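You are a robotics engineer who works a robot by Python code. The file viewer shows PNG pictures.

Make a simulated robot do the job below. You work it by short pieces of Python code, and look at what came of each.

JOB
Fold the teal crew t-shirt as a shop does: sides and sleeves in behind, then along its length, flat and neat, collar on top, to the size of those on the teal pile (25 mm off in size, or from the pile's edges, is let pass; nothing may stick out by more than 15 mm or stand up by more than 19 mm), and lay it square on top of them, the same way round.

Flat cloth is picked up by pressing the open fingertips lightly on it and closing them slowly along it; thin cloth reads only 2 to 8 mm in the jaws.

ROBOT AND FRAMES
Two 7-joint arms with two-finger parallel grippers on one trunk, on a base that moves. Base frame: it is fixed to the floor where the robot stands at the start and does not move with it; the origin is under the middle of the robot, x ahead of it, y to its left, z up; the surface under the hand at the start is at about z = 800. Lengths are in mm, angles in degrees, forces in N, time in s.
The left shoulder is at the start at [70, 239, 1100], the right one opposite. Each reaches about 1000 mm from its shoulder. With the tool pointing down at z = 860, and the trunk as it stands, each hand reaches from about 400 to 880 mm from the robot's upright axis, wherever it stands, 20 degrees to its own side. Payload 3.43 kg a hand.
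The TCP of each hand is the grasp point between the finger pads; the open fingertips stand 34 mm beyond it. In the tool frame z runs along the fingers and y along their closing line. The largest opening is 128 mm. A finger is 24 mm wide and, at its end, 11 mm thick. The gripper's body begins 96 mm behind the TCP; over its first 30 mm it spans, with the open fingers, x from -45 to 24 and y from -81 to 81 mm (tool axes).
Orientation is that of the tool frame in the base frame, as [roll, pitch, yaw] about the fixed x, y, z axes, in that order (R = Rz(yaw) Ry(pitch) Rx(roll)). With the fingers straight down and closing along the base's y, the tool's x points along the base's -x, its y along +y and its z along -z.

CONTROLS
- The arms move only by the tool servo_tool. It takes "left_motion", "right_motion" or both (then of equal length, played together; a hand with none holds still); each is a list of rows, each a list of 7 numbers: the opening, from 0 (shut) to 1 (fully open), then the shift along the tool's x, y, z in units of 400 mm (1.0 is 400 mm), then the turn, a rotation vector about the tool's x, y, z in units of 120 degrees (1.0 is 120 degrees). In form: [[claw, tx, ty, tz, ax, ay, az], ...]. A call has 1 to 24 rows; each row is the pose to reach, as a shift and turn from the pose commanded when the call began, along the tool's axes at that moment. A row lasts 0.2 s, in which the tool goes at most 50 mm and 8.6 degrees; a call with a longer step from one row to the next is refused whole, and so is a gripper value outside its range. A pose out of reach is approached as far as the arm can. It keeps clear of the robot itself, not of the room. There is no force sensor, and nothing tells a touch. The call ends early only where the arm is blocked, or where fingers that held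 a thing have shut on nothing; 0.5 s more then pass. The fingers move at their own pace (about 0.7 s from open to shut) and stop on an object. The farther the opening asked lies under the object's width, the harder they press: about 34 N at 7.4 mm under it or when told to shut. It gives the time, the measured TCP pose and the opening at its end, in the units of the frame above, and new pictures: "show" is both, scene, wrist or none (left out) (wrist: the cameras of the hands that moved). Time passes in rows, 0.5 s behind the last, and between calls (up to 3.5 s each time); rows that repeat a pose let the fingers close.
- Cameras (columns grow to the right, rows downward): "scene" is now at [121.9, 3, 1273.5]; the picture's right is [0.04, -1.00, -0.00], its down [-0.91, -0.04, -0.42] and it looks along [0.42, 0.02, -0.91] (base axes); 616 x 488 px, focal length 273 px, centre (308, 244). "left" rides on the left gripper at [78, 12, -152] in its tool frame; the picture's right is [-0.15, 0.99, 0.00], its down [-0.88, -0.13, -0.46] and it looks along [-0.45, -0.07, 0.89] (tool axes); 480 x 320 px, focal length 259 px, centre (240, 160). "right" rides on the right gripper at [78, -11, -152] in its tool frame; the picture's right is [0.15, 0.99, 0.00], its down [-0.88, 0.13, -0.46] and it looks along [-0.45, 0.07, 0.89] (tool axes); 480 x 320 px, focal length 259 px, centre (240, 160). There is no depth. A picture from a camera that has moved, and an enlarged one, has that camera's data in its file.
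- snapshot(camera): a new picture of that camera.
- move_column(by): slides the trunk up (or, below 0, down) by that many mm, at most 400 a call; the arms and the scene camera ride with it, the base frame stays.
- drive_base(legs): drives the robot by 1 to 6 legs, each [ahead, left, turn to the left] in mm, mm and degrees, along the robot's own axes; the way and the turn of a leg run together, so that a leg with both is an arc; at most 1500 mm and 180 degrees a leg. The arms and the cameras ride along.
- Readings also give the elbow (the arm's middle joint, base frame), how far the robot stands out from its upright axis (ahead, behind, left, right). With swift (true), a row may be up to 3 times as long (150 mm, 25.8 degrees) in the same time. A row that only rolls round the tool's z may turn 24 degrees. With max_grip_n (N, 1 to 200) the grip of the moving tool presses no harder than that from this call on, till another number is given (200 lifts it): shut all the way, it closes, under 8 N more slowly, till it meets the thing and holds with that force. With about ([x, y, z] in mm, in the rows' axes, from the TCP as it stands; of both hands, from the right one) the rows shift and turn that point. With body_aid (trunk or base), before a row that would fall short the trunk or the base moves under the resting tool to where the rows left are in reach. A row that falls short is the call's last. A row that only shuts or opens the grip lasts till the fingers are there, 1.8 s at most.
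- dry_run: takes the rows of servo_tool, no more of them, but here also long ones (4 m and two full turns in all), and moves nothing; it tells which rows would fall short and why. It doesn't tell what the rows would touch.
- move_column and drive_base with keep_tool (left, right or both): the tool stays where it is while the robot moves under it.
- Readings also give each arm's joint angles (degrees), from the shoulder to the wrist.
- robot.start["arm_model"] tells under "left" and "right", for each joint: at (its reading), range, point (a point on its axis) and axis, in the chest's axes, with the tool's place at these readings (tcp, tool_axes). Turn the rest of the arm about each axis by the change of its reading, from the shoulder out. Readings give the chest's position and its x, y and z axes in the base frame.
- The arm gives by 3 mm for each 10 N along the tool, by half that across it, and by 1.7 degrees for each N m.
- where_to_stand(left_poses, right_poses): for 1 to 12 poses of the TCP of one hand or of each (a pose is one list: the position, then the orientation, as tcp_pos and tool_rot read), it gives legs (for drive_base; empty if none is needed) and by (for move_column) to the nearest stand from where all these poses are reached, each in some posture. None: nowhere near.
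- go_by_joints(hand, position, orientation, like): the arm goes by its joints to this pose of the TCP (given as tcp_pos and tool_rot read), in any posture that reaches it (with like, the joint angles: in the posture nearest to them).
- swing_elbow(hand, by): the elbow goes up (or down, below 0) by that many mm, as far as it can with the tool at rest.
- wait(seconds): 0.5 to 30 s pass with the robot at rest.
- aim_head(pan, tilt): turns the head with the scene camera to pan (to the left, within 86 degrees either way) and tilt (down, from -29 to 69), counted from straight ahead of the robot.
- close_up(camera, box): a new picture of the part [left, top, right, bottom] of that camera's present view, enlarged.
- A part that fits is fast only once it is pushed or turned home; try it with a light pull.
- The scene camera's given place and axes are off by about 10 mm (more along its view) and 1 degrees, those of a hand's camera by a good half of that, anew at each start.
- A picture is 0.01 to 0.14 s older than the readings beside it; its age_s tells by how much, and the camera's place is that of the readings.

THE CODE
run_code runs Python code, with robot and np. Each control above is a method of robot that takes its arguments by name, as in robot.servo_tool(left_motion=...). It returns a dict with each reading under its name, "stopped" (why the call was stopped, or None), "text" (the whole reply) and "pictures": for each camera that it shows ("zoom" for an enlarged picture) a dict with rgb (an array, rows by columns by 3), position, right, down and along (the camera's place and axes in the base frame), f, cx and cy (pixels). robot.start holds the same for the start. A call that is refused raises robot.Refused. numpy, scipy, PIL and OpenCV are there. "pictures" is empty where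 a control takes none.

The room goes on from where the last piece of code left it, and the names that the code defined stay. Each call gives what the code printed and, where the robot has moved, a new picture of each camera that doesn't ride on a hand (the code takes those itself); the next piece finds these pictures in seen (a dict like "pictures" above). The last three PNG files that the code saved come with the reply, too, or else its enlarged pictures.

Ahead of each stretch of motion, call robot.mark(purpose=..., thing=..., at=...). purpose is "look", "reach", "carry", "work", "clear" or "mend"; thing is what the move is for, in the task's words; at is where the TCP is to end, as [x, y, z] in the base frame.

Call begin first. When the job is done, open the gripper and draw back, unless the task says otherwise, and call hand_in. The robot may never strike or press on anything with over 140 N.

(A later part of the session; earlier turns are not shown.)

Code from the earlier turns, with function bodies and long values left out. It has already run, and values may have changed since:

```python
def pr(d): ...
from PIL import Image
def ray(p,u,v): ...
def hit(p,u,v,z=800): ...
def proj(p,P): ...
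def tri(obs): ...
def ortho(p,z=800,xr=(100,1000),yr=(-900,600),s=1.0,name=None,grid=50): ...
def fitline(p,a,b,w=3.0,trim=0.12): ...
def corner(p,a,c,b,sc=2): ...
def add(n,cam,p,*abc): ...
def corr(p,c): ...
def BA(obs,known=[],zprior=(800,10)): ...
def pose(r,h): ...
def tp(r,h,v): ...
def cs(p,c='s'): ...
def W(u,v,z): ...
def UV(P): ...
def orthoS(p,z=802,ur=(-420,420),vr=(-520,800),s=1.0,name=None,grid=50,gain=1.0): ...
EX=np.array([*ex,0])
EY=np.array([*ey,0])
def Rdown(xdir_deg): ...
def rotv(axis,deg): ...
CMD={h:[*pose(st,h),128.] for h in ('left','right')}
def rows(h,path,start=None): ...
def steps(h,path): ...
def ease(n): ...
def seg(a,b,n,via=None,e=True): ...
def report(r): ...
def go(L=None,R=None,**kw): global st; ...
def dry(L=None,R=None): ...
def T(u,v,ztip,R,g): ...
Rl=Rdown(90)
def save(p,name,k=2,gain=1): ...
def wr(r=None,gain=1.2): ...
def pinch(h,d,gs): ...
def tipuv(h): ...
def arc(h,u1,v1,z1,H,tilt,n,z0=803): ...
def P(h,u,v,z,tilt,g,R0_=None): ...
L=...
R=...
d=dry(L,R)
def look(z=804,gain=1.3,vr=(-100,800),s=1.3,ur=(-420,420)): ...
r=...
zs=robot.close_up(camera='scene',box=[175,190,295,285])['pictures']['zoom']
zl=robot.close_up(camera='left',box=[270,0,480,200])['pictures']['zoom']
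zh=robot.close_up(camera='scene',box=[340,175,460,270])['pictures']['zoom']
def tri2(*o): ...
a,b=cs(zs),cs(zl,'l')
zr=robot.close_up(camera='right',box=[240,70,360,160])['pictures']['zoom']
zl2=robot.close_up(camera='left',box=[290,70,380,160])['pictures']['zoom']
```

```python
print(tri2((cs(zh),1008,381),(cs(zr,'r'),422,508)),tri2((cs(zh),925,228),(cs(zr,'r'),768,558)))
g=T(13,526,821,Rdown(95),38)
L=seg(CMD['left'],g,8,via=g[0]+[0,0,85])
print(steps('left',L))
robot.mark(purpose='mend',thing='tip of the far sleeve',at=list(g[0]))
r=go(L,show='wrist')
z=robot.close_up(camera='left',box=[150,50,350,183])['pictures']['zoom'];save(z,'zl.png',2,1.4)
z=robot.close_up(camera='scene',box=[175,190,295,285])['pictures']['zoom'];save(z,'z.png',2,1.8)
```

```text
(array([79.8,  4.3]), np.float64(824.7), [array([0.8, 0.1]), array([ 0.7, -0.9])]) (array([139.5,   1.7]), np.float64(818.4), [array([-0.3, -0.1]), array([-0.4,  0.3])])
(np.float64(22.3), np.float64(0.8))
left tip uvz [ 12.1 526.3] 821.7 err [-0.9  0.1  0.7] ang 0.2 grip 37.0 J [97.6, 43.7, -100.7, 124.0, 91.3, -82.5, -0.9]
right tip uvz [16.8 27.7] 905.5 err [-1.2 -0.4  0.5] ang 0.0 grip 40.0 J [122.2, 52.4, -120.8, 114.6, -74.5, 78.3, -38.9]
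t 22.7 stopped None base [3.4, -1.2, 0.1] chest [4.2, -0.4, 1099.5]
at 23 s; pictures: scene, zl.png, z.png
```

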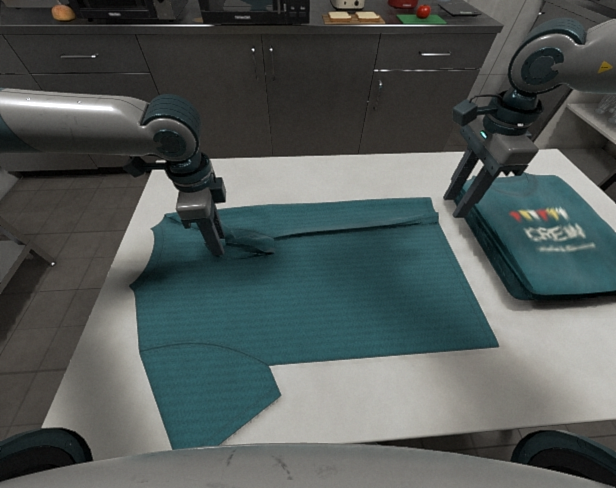

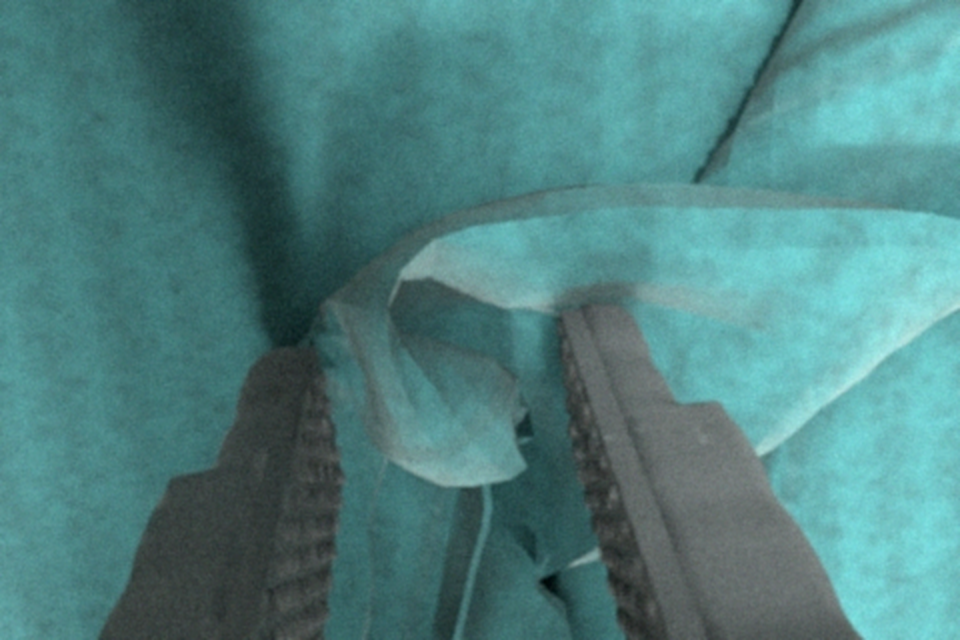

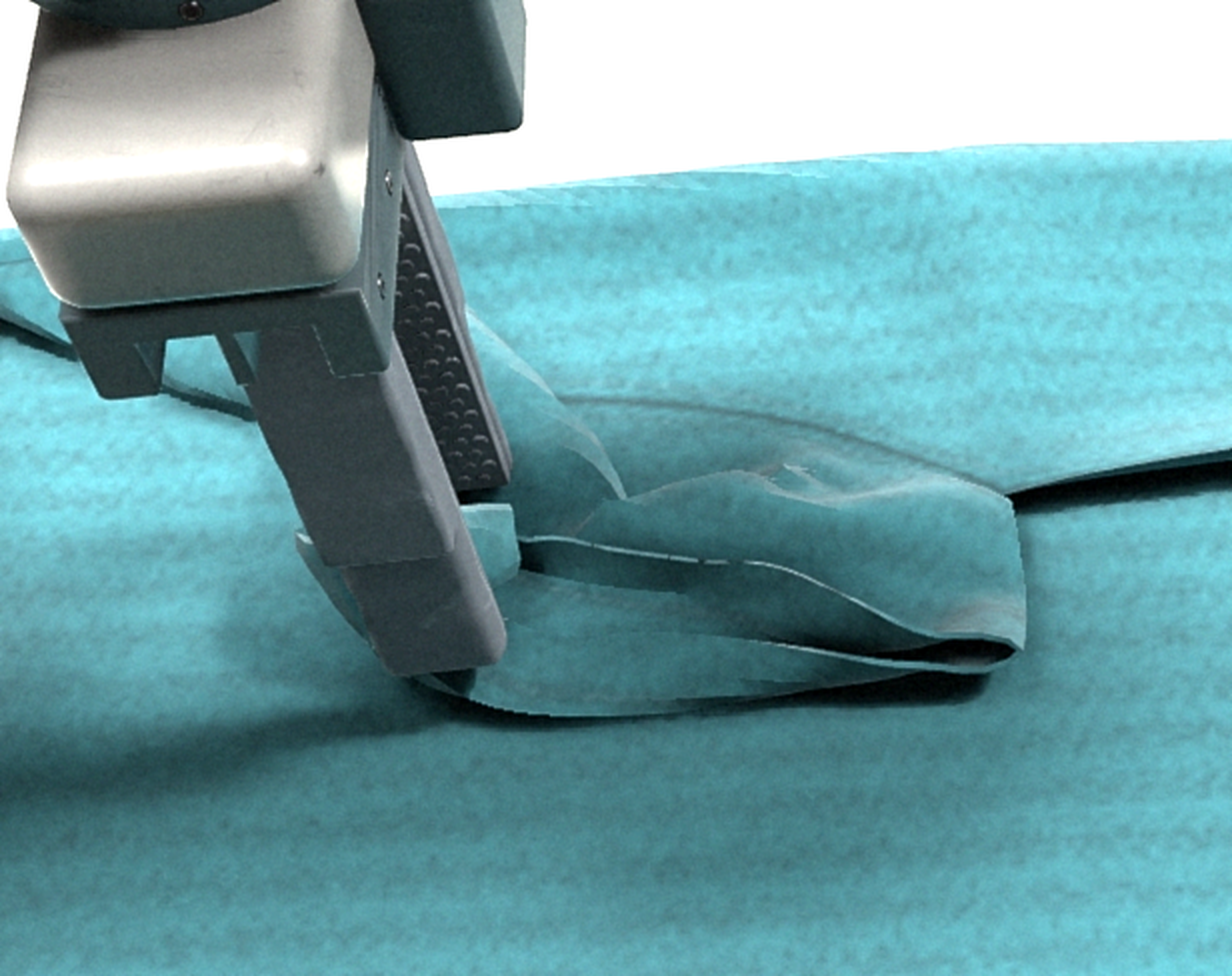

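```python
p,R_,_=CMD['left']
L=[[p,R_,g] for g in (26,14,0,0)]
g=T(135,532,995,Rdown(92),0)
L+=seg(L[-1],g,12,via=W(45,530,1010))
print(steps('left',L))
robot.mark(purpose='mend',thing='far sleeve: lift it to undo the pleat',at=list(g[0]))
r=go(L,show='wrist')
save(r['pictures']['left'],'zl.png',2,1.3)
z=robot.close_up(camera='scene',box=[110,70,370,276])['pictures']['zoom'];save(z,'z.png',2,1.6)
```

```text
(np.float64(26.1), np.float64(0.3))
left tip uvz [133.8 531.8] 995.5 err [-1.1 -0.4  0.5] ang 0.2 grip 2.6 J [108.9, 37.2, -92.4, 95.2, 105.6, -97.6, -24.8]
right tip uvz [16.9 27.5] 905.3 err [-1.1 -0.6  0.3] ang 0.0 grip 40.0 J [122.2, 52.4, -120.8, 114.7, -74.5, 78.4, -38.8]
t 27.7 stopped None base [3.4, -1.2, 0.1] chest [4.6, -0.6, 1099.2]
at 29 s; pictures: scene, zl.png, z.png
```

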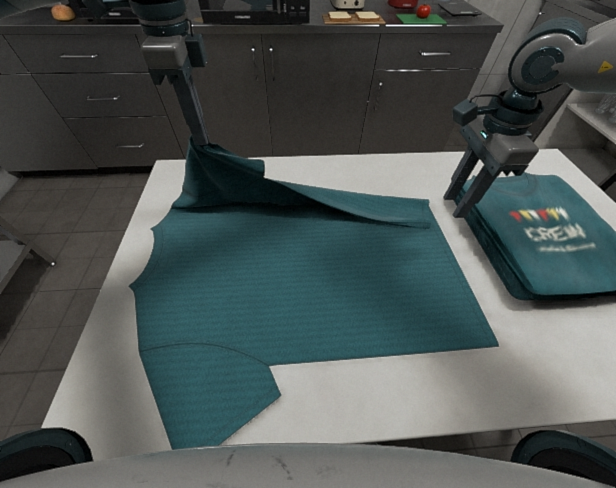

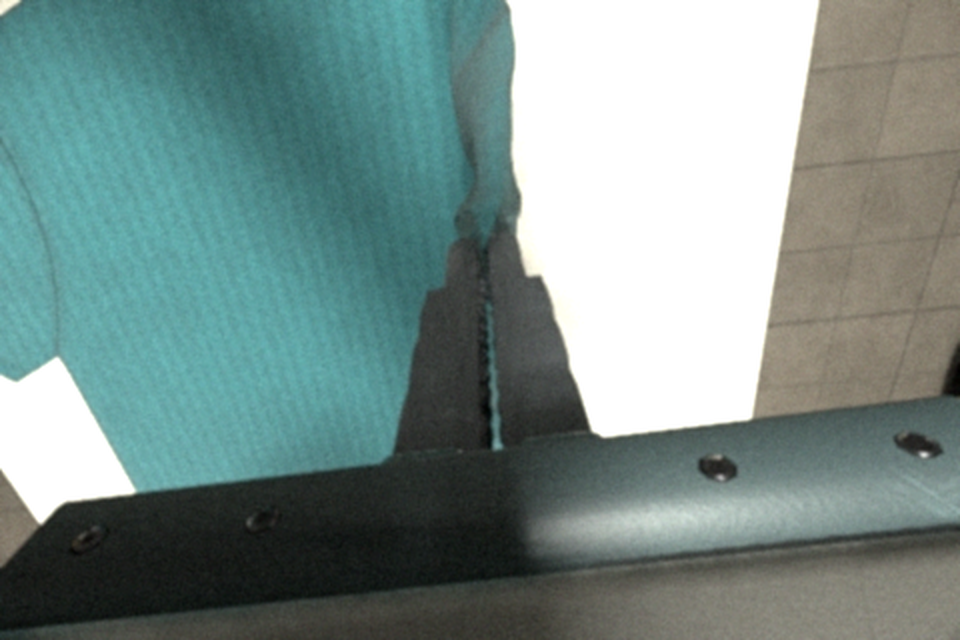

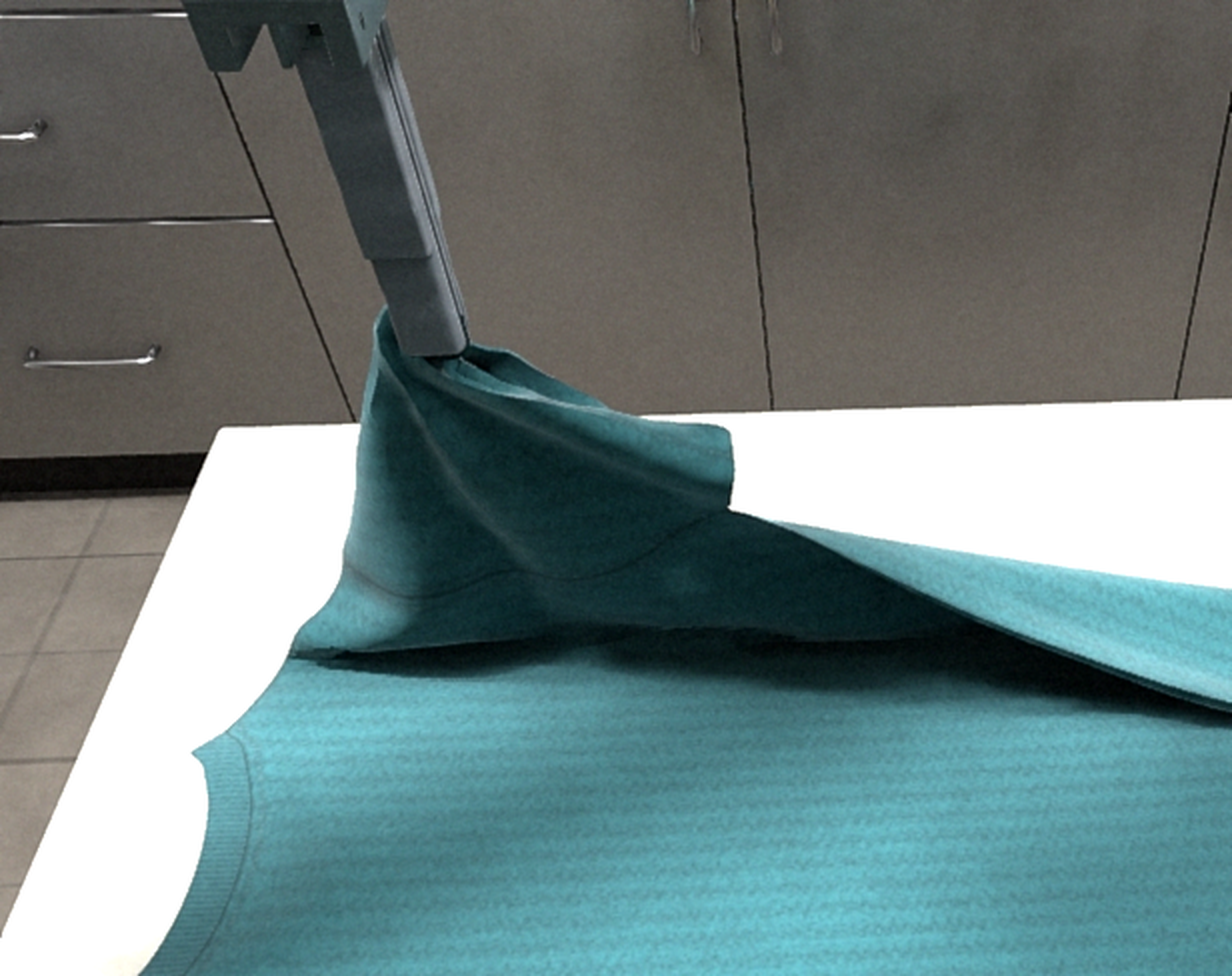

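```python
look(z=803,gain=1.5);
zh=robot.close_up(camera='scene',box=[340,175,460,270])['pictures']['zoom'];save(zh,'zh.png',1,1.8)
RB=robot.snapshot(camera='right')['pictures']['right']
orthoS(cs(RB,'r'),z=810,ur=(-100,200),vr=(-60,240),s=2.2,grid=20,name='b.png');
```

```text
at 29 s; pictures: a.png, zh.png, b.png
```

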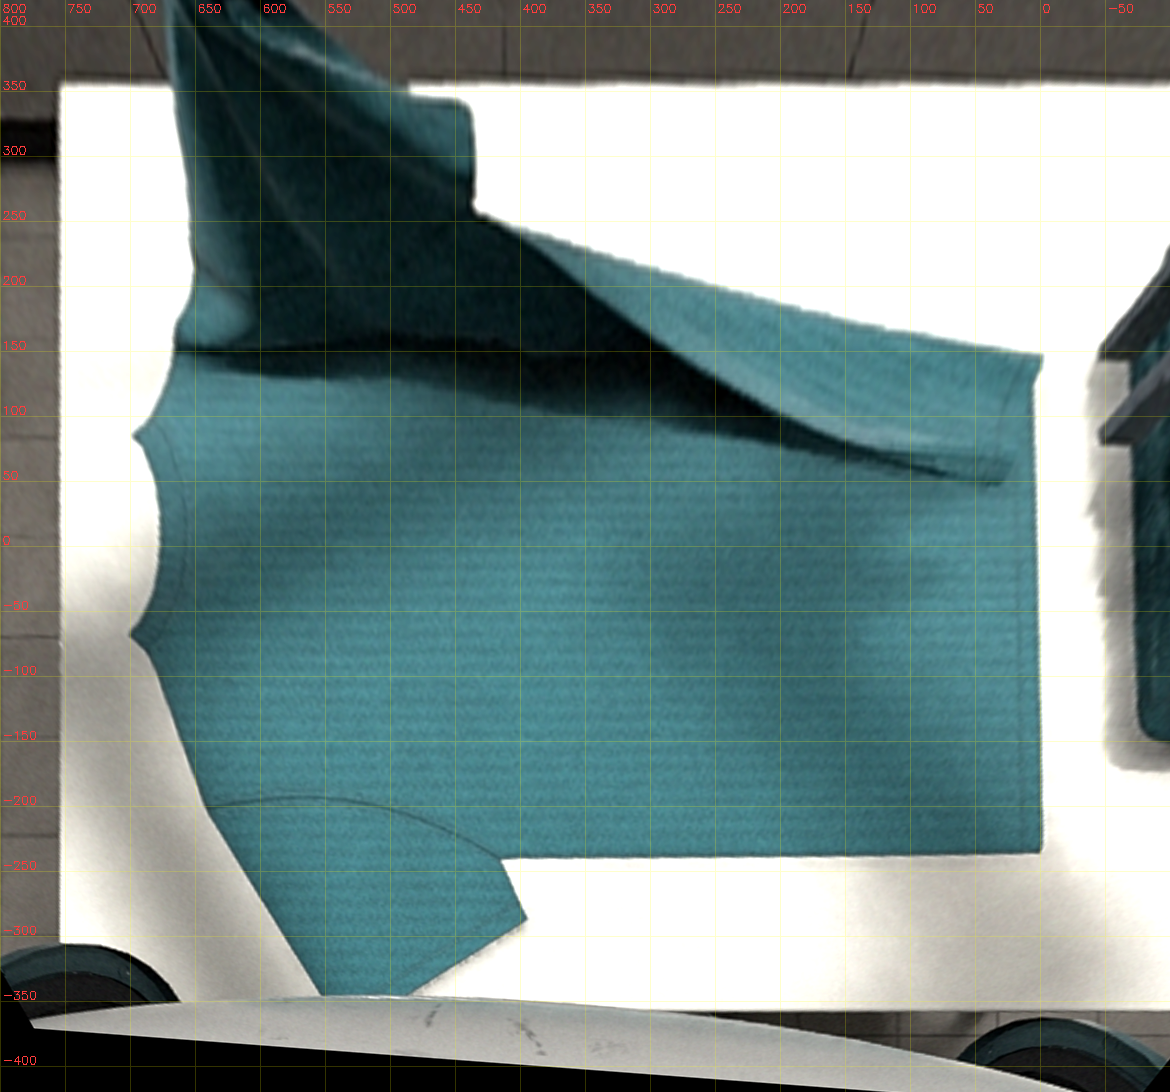

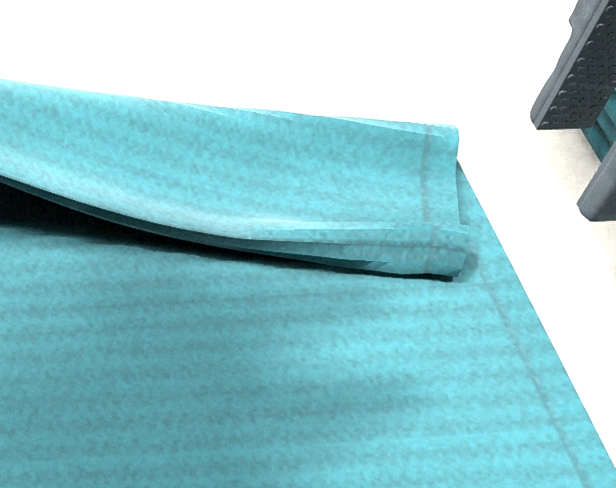

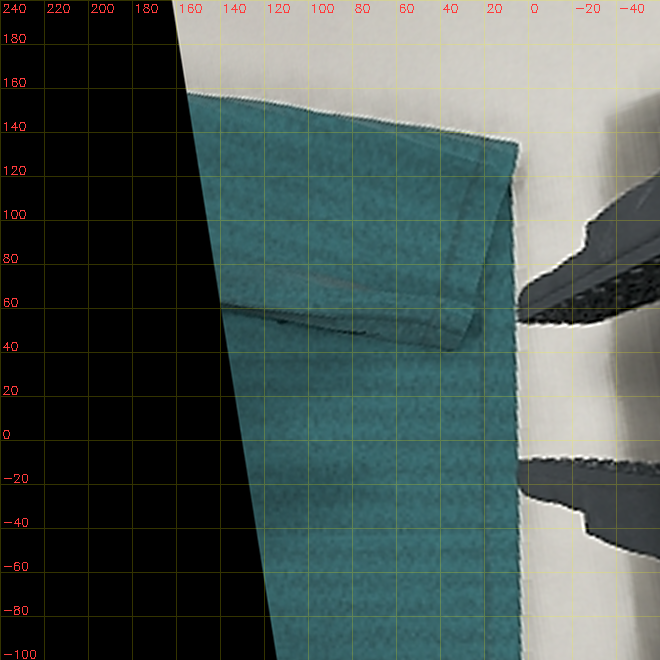

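```python
g=T(54,50,809,Rdown(84),38)
R=seg(CMD['right'],g,7,via=g[0]+[0,0,70])
print(steps('right',R))
robot.mark(purpose='mend',thing='hem corner of the far flap',at=list(g[0]))
r=go(None,R,show='wrist')
z=robot.close_up(camera='right',box=[150,50,350,183])['pictures']['zoom'];save(z,'zl.png',2,1.4)
z=robot.close_up(camera='scene',box=[340,175,460,270])['pictures']['zoom'];save(z,'z.png',2,1.8)
```

```text
(np.float64(20.8), np.float64(1.2))
left tip uvz [134.  532.2] 995.6 err [-1.   0.   0.6] ang 0.3 grip 2.6 J [108.9, 37.2, -92.4, 95.2, 105.6, -97.6, -24.8]
right tip uvz [52.4 50.1] 809.4 err [-1.6  0.1  0.4] ang 0.3 grip 40.0 J [111.7, 46.2, -123.6, 109.9, -81.7, 68.8, -30.7]
t 30.7 stopped None base [3.4, -1.2, 0.1] chest [4.7, -0.4, 1099.1]
at 31 s; pictures: scene, zl.png, z.png
```

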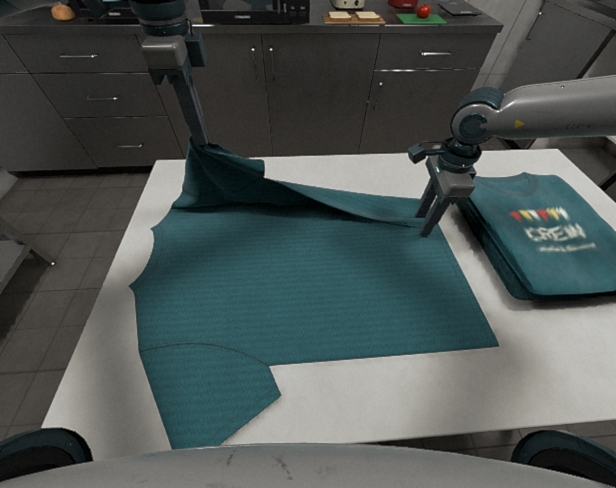

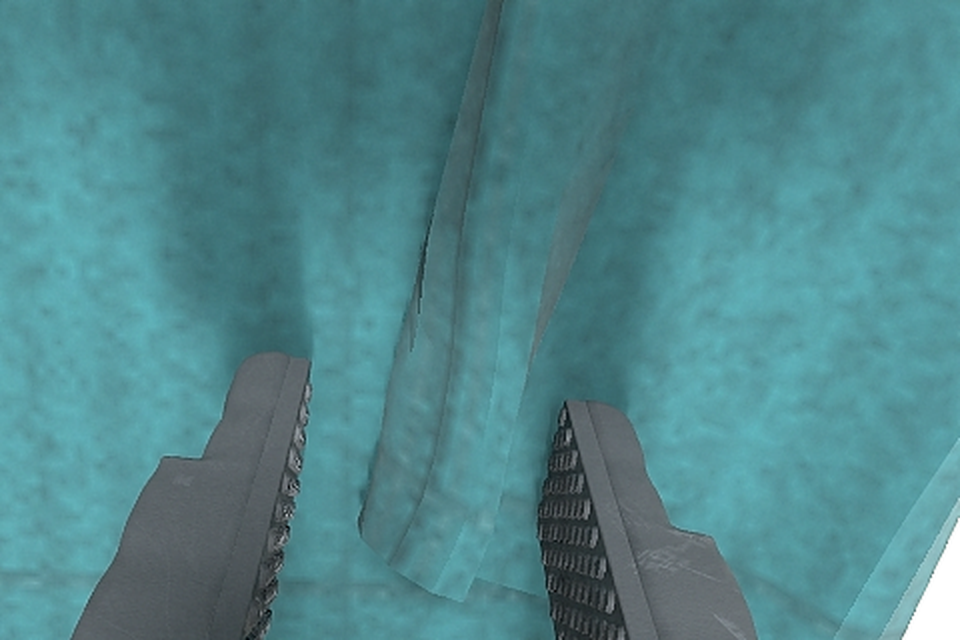

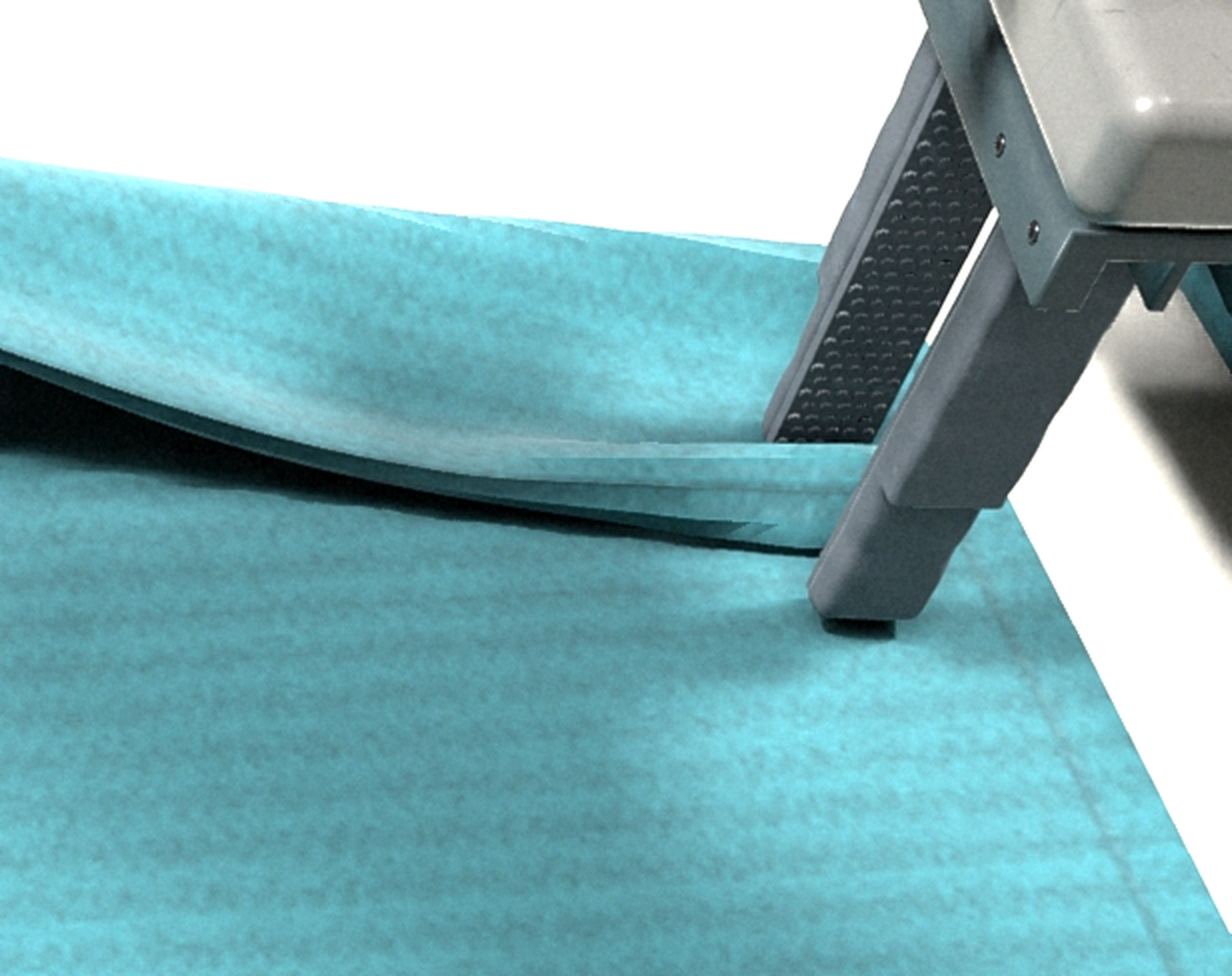

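```python
p,R_,_=CMD['right']
R=[[p-EX*d,R_,g] for d,g in ((3,30),(6,22),(9,14),(10,0),(10,0))]
L=[list(CMD['left']) for _ in R]
gr=T(146,19,880,Rdown(90),0);gl=T(155,528,1008,Rdown(90),0)
R+=seg(R[-1],gr,8,via=W(60,25,905));L+=seg(L[-1],gl,8)
print(steps('right',R))
robot.mark(purpose='mend',thing='far flap: raise it to lay it again',at=list(gr[0]))
r=go(L,R,show='wrist')
look(z=803,gain=1.5);
save(r['pictures']['right'],'zl.png',2,1.3)
z=robot.close_up(camera='scene',box=[140,70,460,290])['pictures']['zoom'];save(z,'z.png',2,1.6)
```

```text
(np.float64(22.3), np.float64(1.0))
left tip uvz [154.4 527.8] 1008.6 err [-0.6 -0.3  0.6] ang 0.1 grip 2.6 J [109.8, 35.0, -93.0, 90.0, 106.0, -98.2, -30.0]
right tip uvz [145.1  19.3] 880.2 err [-1.   0.2  0.2] ang 0.1 grip 2.6 J [112.9, 41.1, -119.4, 88.6, -72.3, 76.8, -53.2]
t 38.9 stopped None base [3.4, -1.2, 0.1] chest [5.2, -0.3, 1100.1]
at 39 s; pictures: scene, a.png, zl.png, z.png
```

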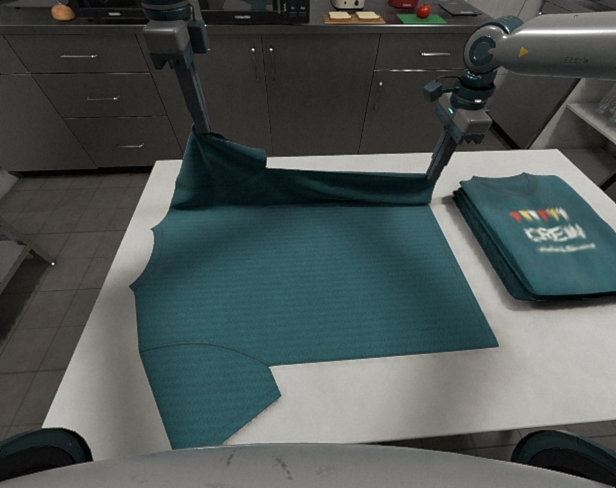

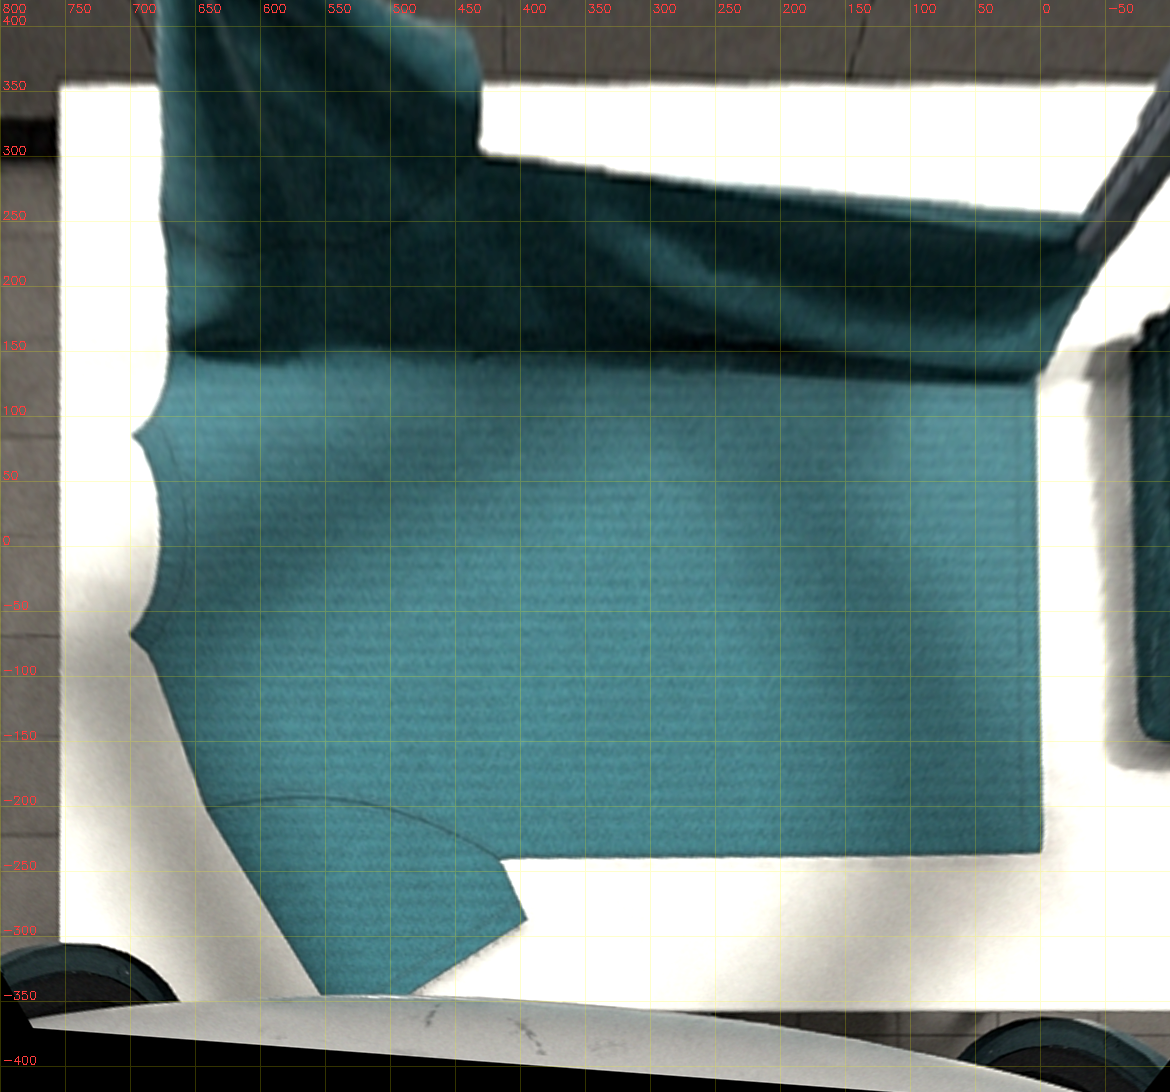

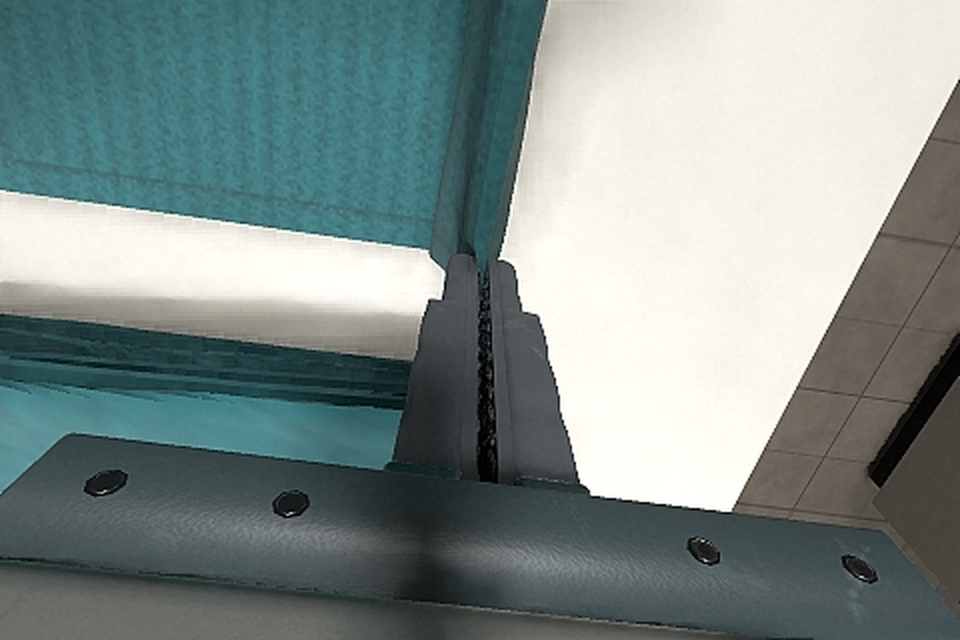

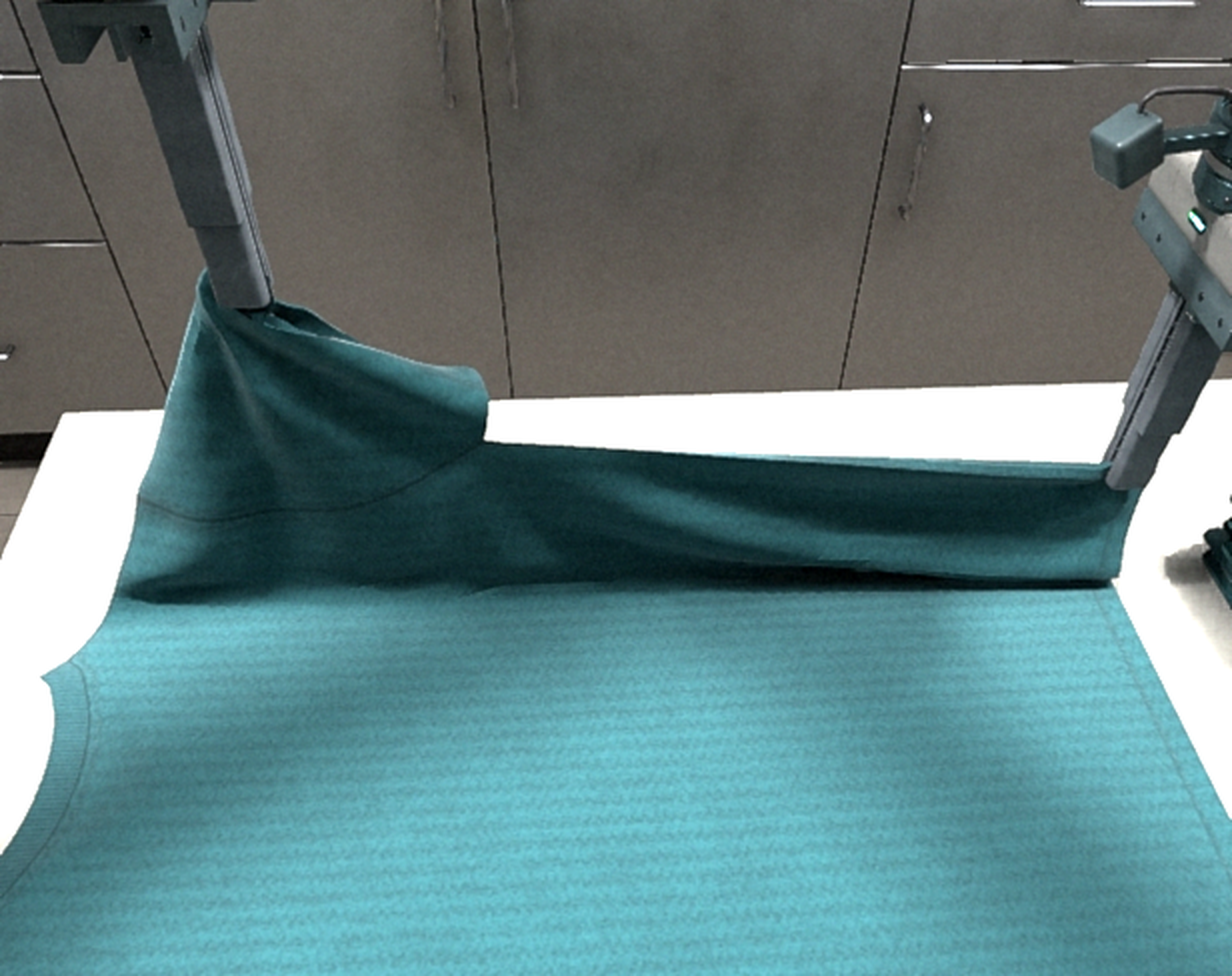

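```python
R=[P('r',156,19,886,0,0),P('r',170,19,889,0,0),P('r',176,19,888,0,0),P('r',168,19,891,-2,0)]
L=[P('l',157,528,1008,0,0),P('l',160,528,1008,0,0),P('l',162,528,1008,0,0),P('l',157,528,1008,0,0)]
n=14
for s in ease(n):
    a=np.pi/2*s
    R.append(P('r',160-(160-66)*np.sin(a),19,814+(891-814)*np.cos(a),-2-36*s,0))
    L.append(P('l',152-(152+50)*np.sin(a),528,818+(1006-818)*np.cos(a),-12*s,0))
print(steps('left',L),steps('right',R));d=dry(L,R)
if 'every row' in d['text']:
    robot.mark(purpose='work',thing='fold the far side and sleeve in',at=list(L[-1][0]))
    r=go(L,R,show='both')
    look(z=810,gain=1.4)
    a=orthoS(cs(r['pictures']['left'],'l'),z=808,ur=(-100,200),vr=(380,680),s=2.2,grid=20);b=orthoS(cs(r['pictures']['right'],'r'),z=808,ur=(-100,200),vr=(-60,240),s=2.2,grid=20)
    Image.fromarray(np.hstack([a,b])).save('b.png')
    save(r['pictures']['left'],'zl.png',2,1.3)
```

```text
(np.float64(30.5), np.float64(1.2)) (np.float64(15.3), np.float64(3.5))
every row is in reach
left tip uvz [-49.8 527.7] 818.0 err [ 0.3 -0.3  0. ] ang 0.2 grip 2.6 J [97.1, 44.5, -101.9, 144.1, 75.6, -84.7, 15.1]
right tip uvz [64.4 19. ] 814.5 err [-1.7 -0.3  0.5] ang 0.3 grip 2.6 J [104.8, 64.4, -122.2, 134.9, -139.1, 61.2, -7.5]
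t 43.8 stopped None base [3.4, -1.2, 0.1] chest [3.7, -0.6, 1099.1]
at 44 s; pictures: scene, a.png, b.png, zl.png
```

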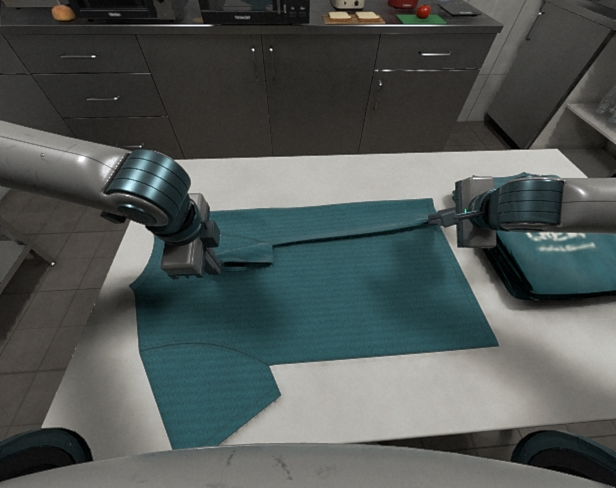

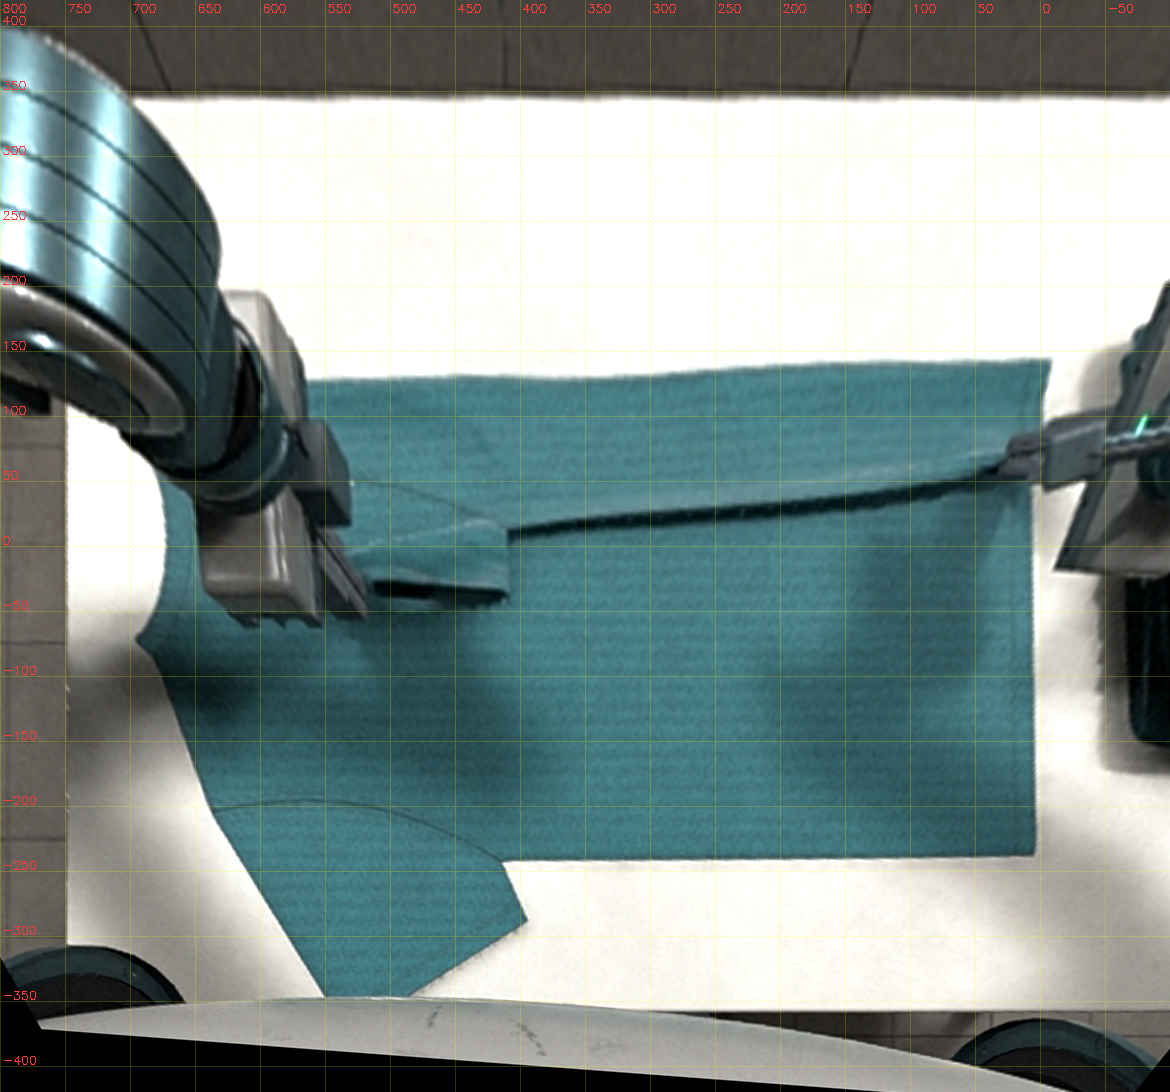

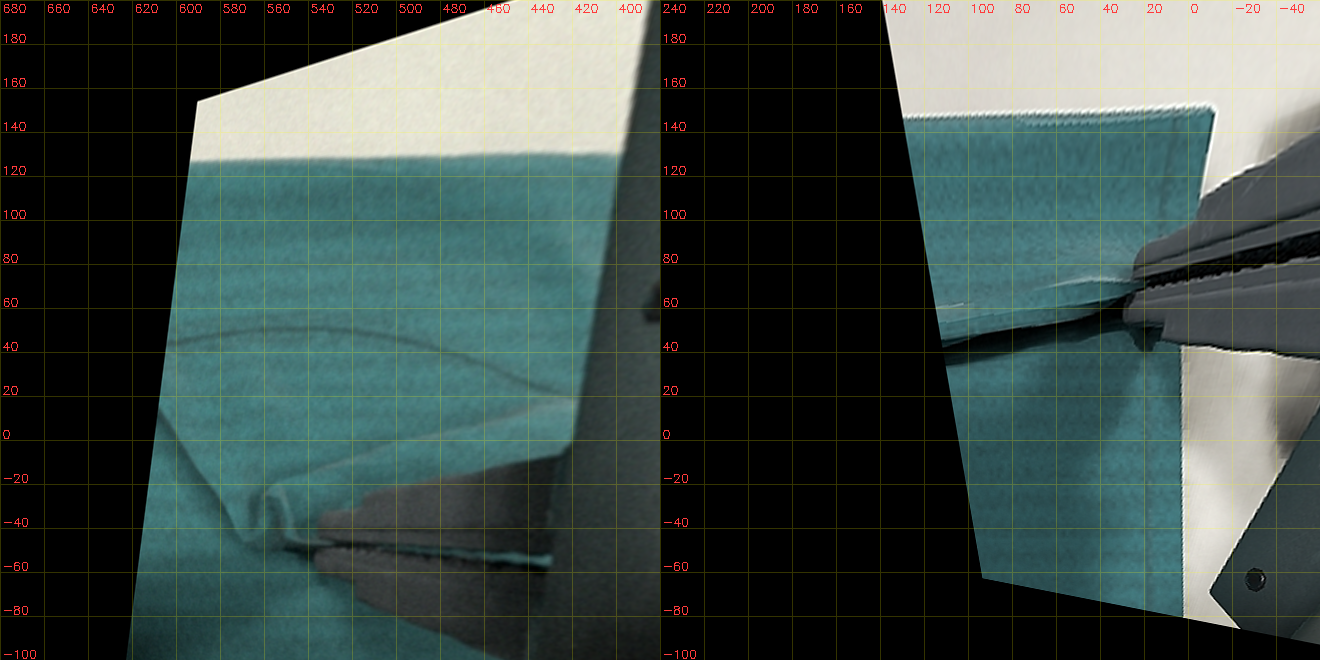

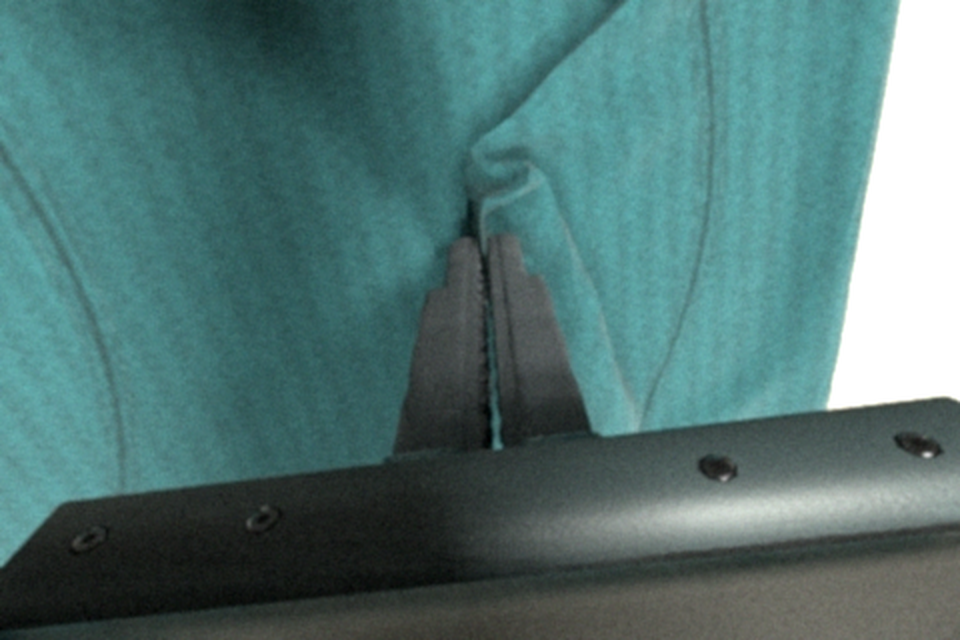

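```python
L=[];R=[]
for s in ease(10):
    L.append(P('l',-50+218*s,528,818+(1001-818)*s+22*np.sin(np.pi*s),-12*(1-s),0))
    R.append(P('r',66+102*s,19,814+(888-814)*s+10*np.sin(np.pi*s),-38*(1-s),0))
for s in ease(14):
    L.append(P('l',168-(168+38)*s,528,1001-(1001-822)*s+6*np.sin(np.pi*s),-12*s,0))
    R.append(P('r',168-(168-72)*s,19,888-(888-815)*s+4*np.sin(np.pi*s),-38*s,0))
print(steps('left',L),steps('right',R));d=dry(L,R)
def views(r,z=808):
    a=orthoS(cs(r['pictures']['left'],'l'),z=z,ur=(-100,200),vr=(380,680),s=2.2,grid=20);b=orthoS(cs(r['pictures']['right'],'r'),z=z,ur=(-100,200),vr=(-60,240),s=2.2,grid=20)
    Image.fromarray(np.hstack([a,b])).save('b.png')
if 'every row' in d['text']:
    robot.mark(purpose='mend',thing='far side and sleeve: lay the fold on its line',at=list(L[-1][0]))
    r=go(L,R,show='both')
    look(z=810,gain=1.4);views(r)
    save(r['pictures']['left'],'zl.png',2,1.3)
```

```text
(np.float64(40.6), np.float64(1.6)) (np.float64(20.5), np.float64(5.1))
every row is in reach
left tip uvz [-38.3 528.2] 822.8 err [-0.3  0.2  0.8] ang 0.2 grip 2.6 J [98.3, 44.8, -102.4, 142.4, 76.5, -83.8, 13.0]
right tip uvz [70.8 18.7] 815.2 err [-1.2 -0.4  0.2] ang 0.1 grip 2.6 J [103.4, 64.2, -120.2, 133.9, -138.2, 61.3, -8.8]
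t 49.2 stopped None base [3.4, -1.2, 0.1] chest [3.8, -0.6, 1099.8]
at 49 s; pictures: scene, a.png, b.png, zl.png
```

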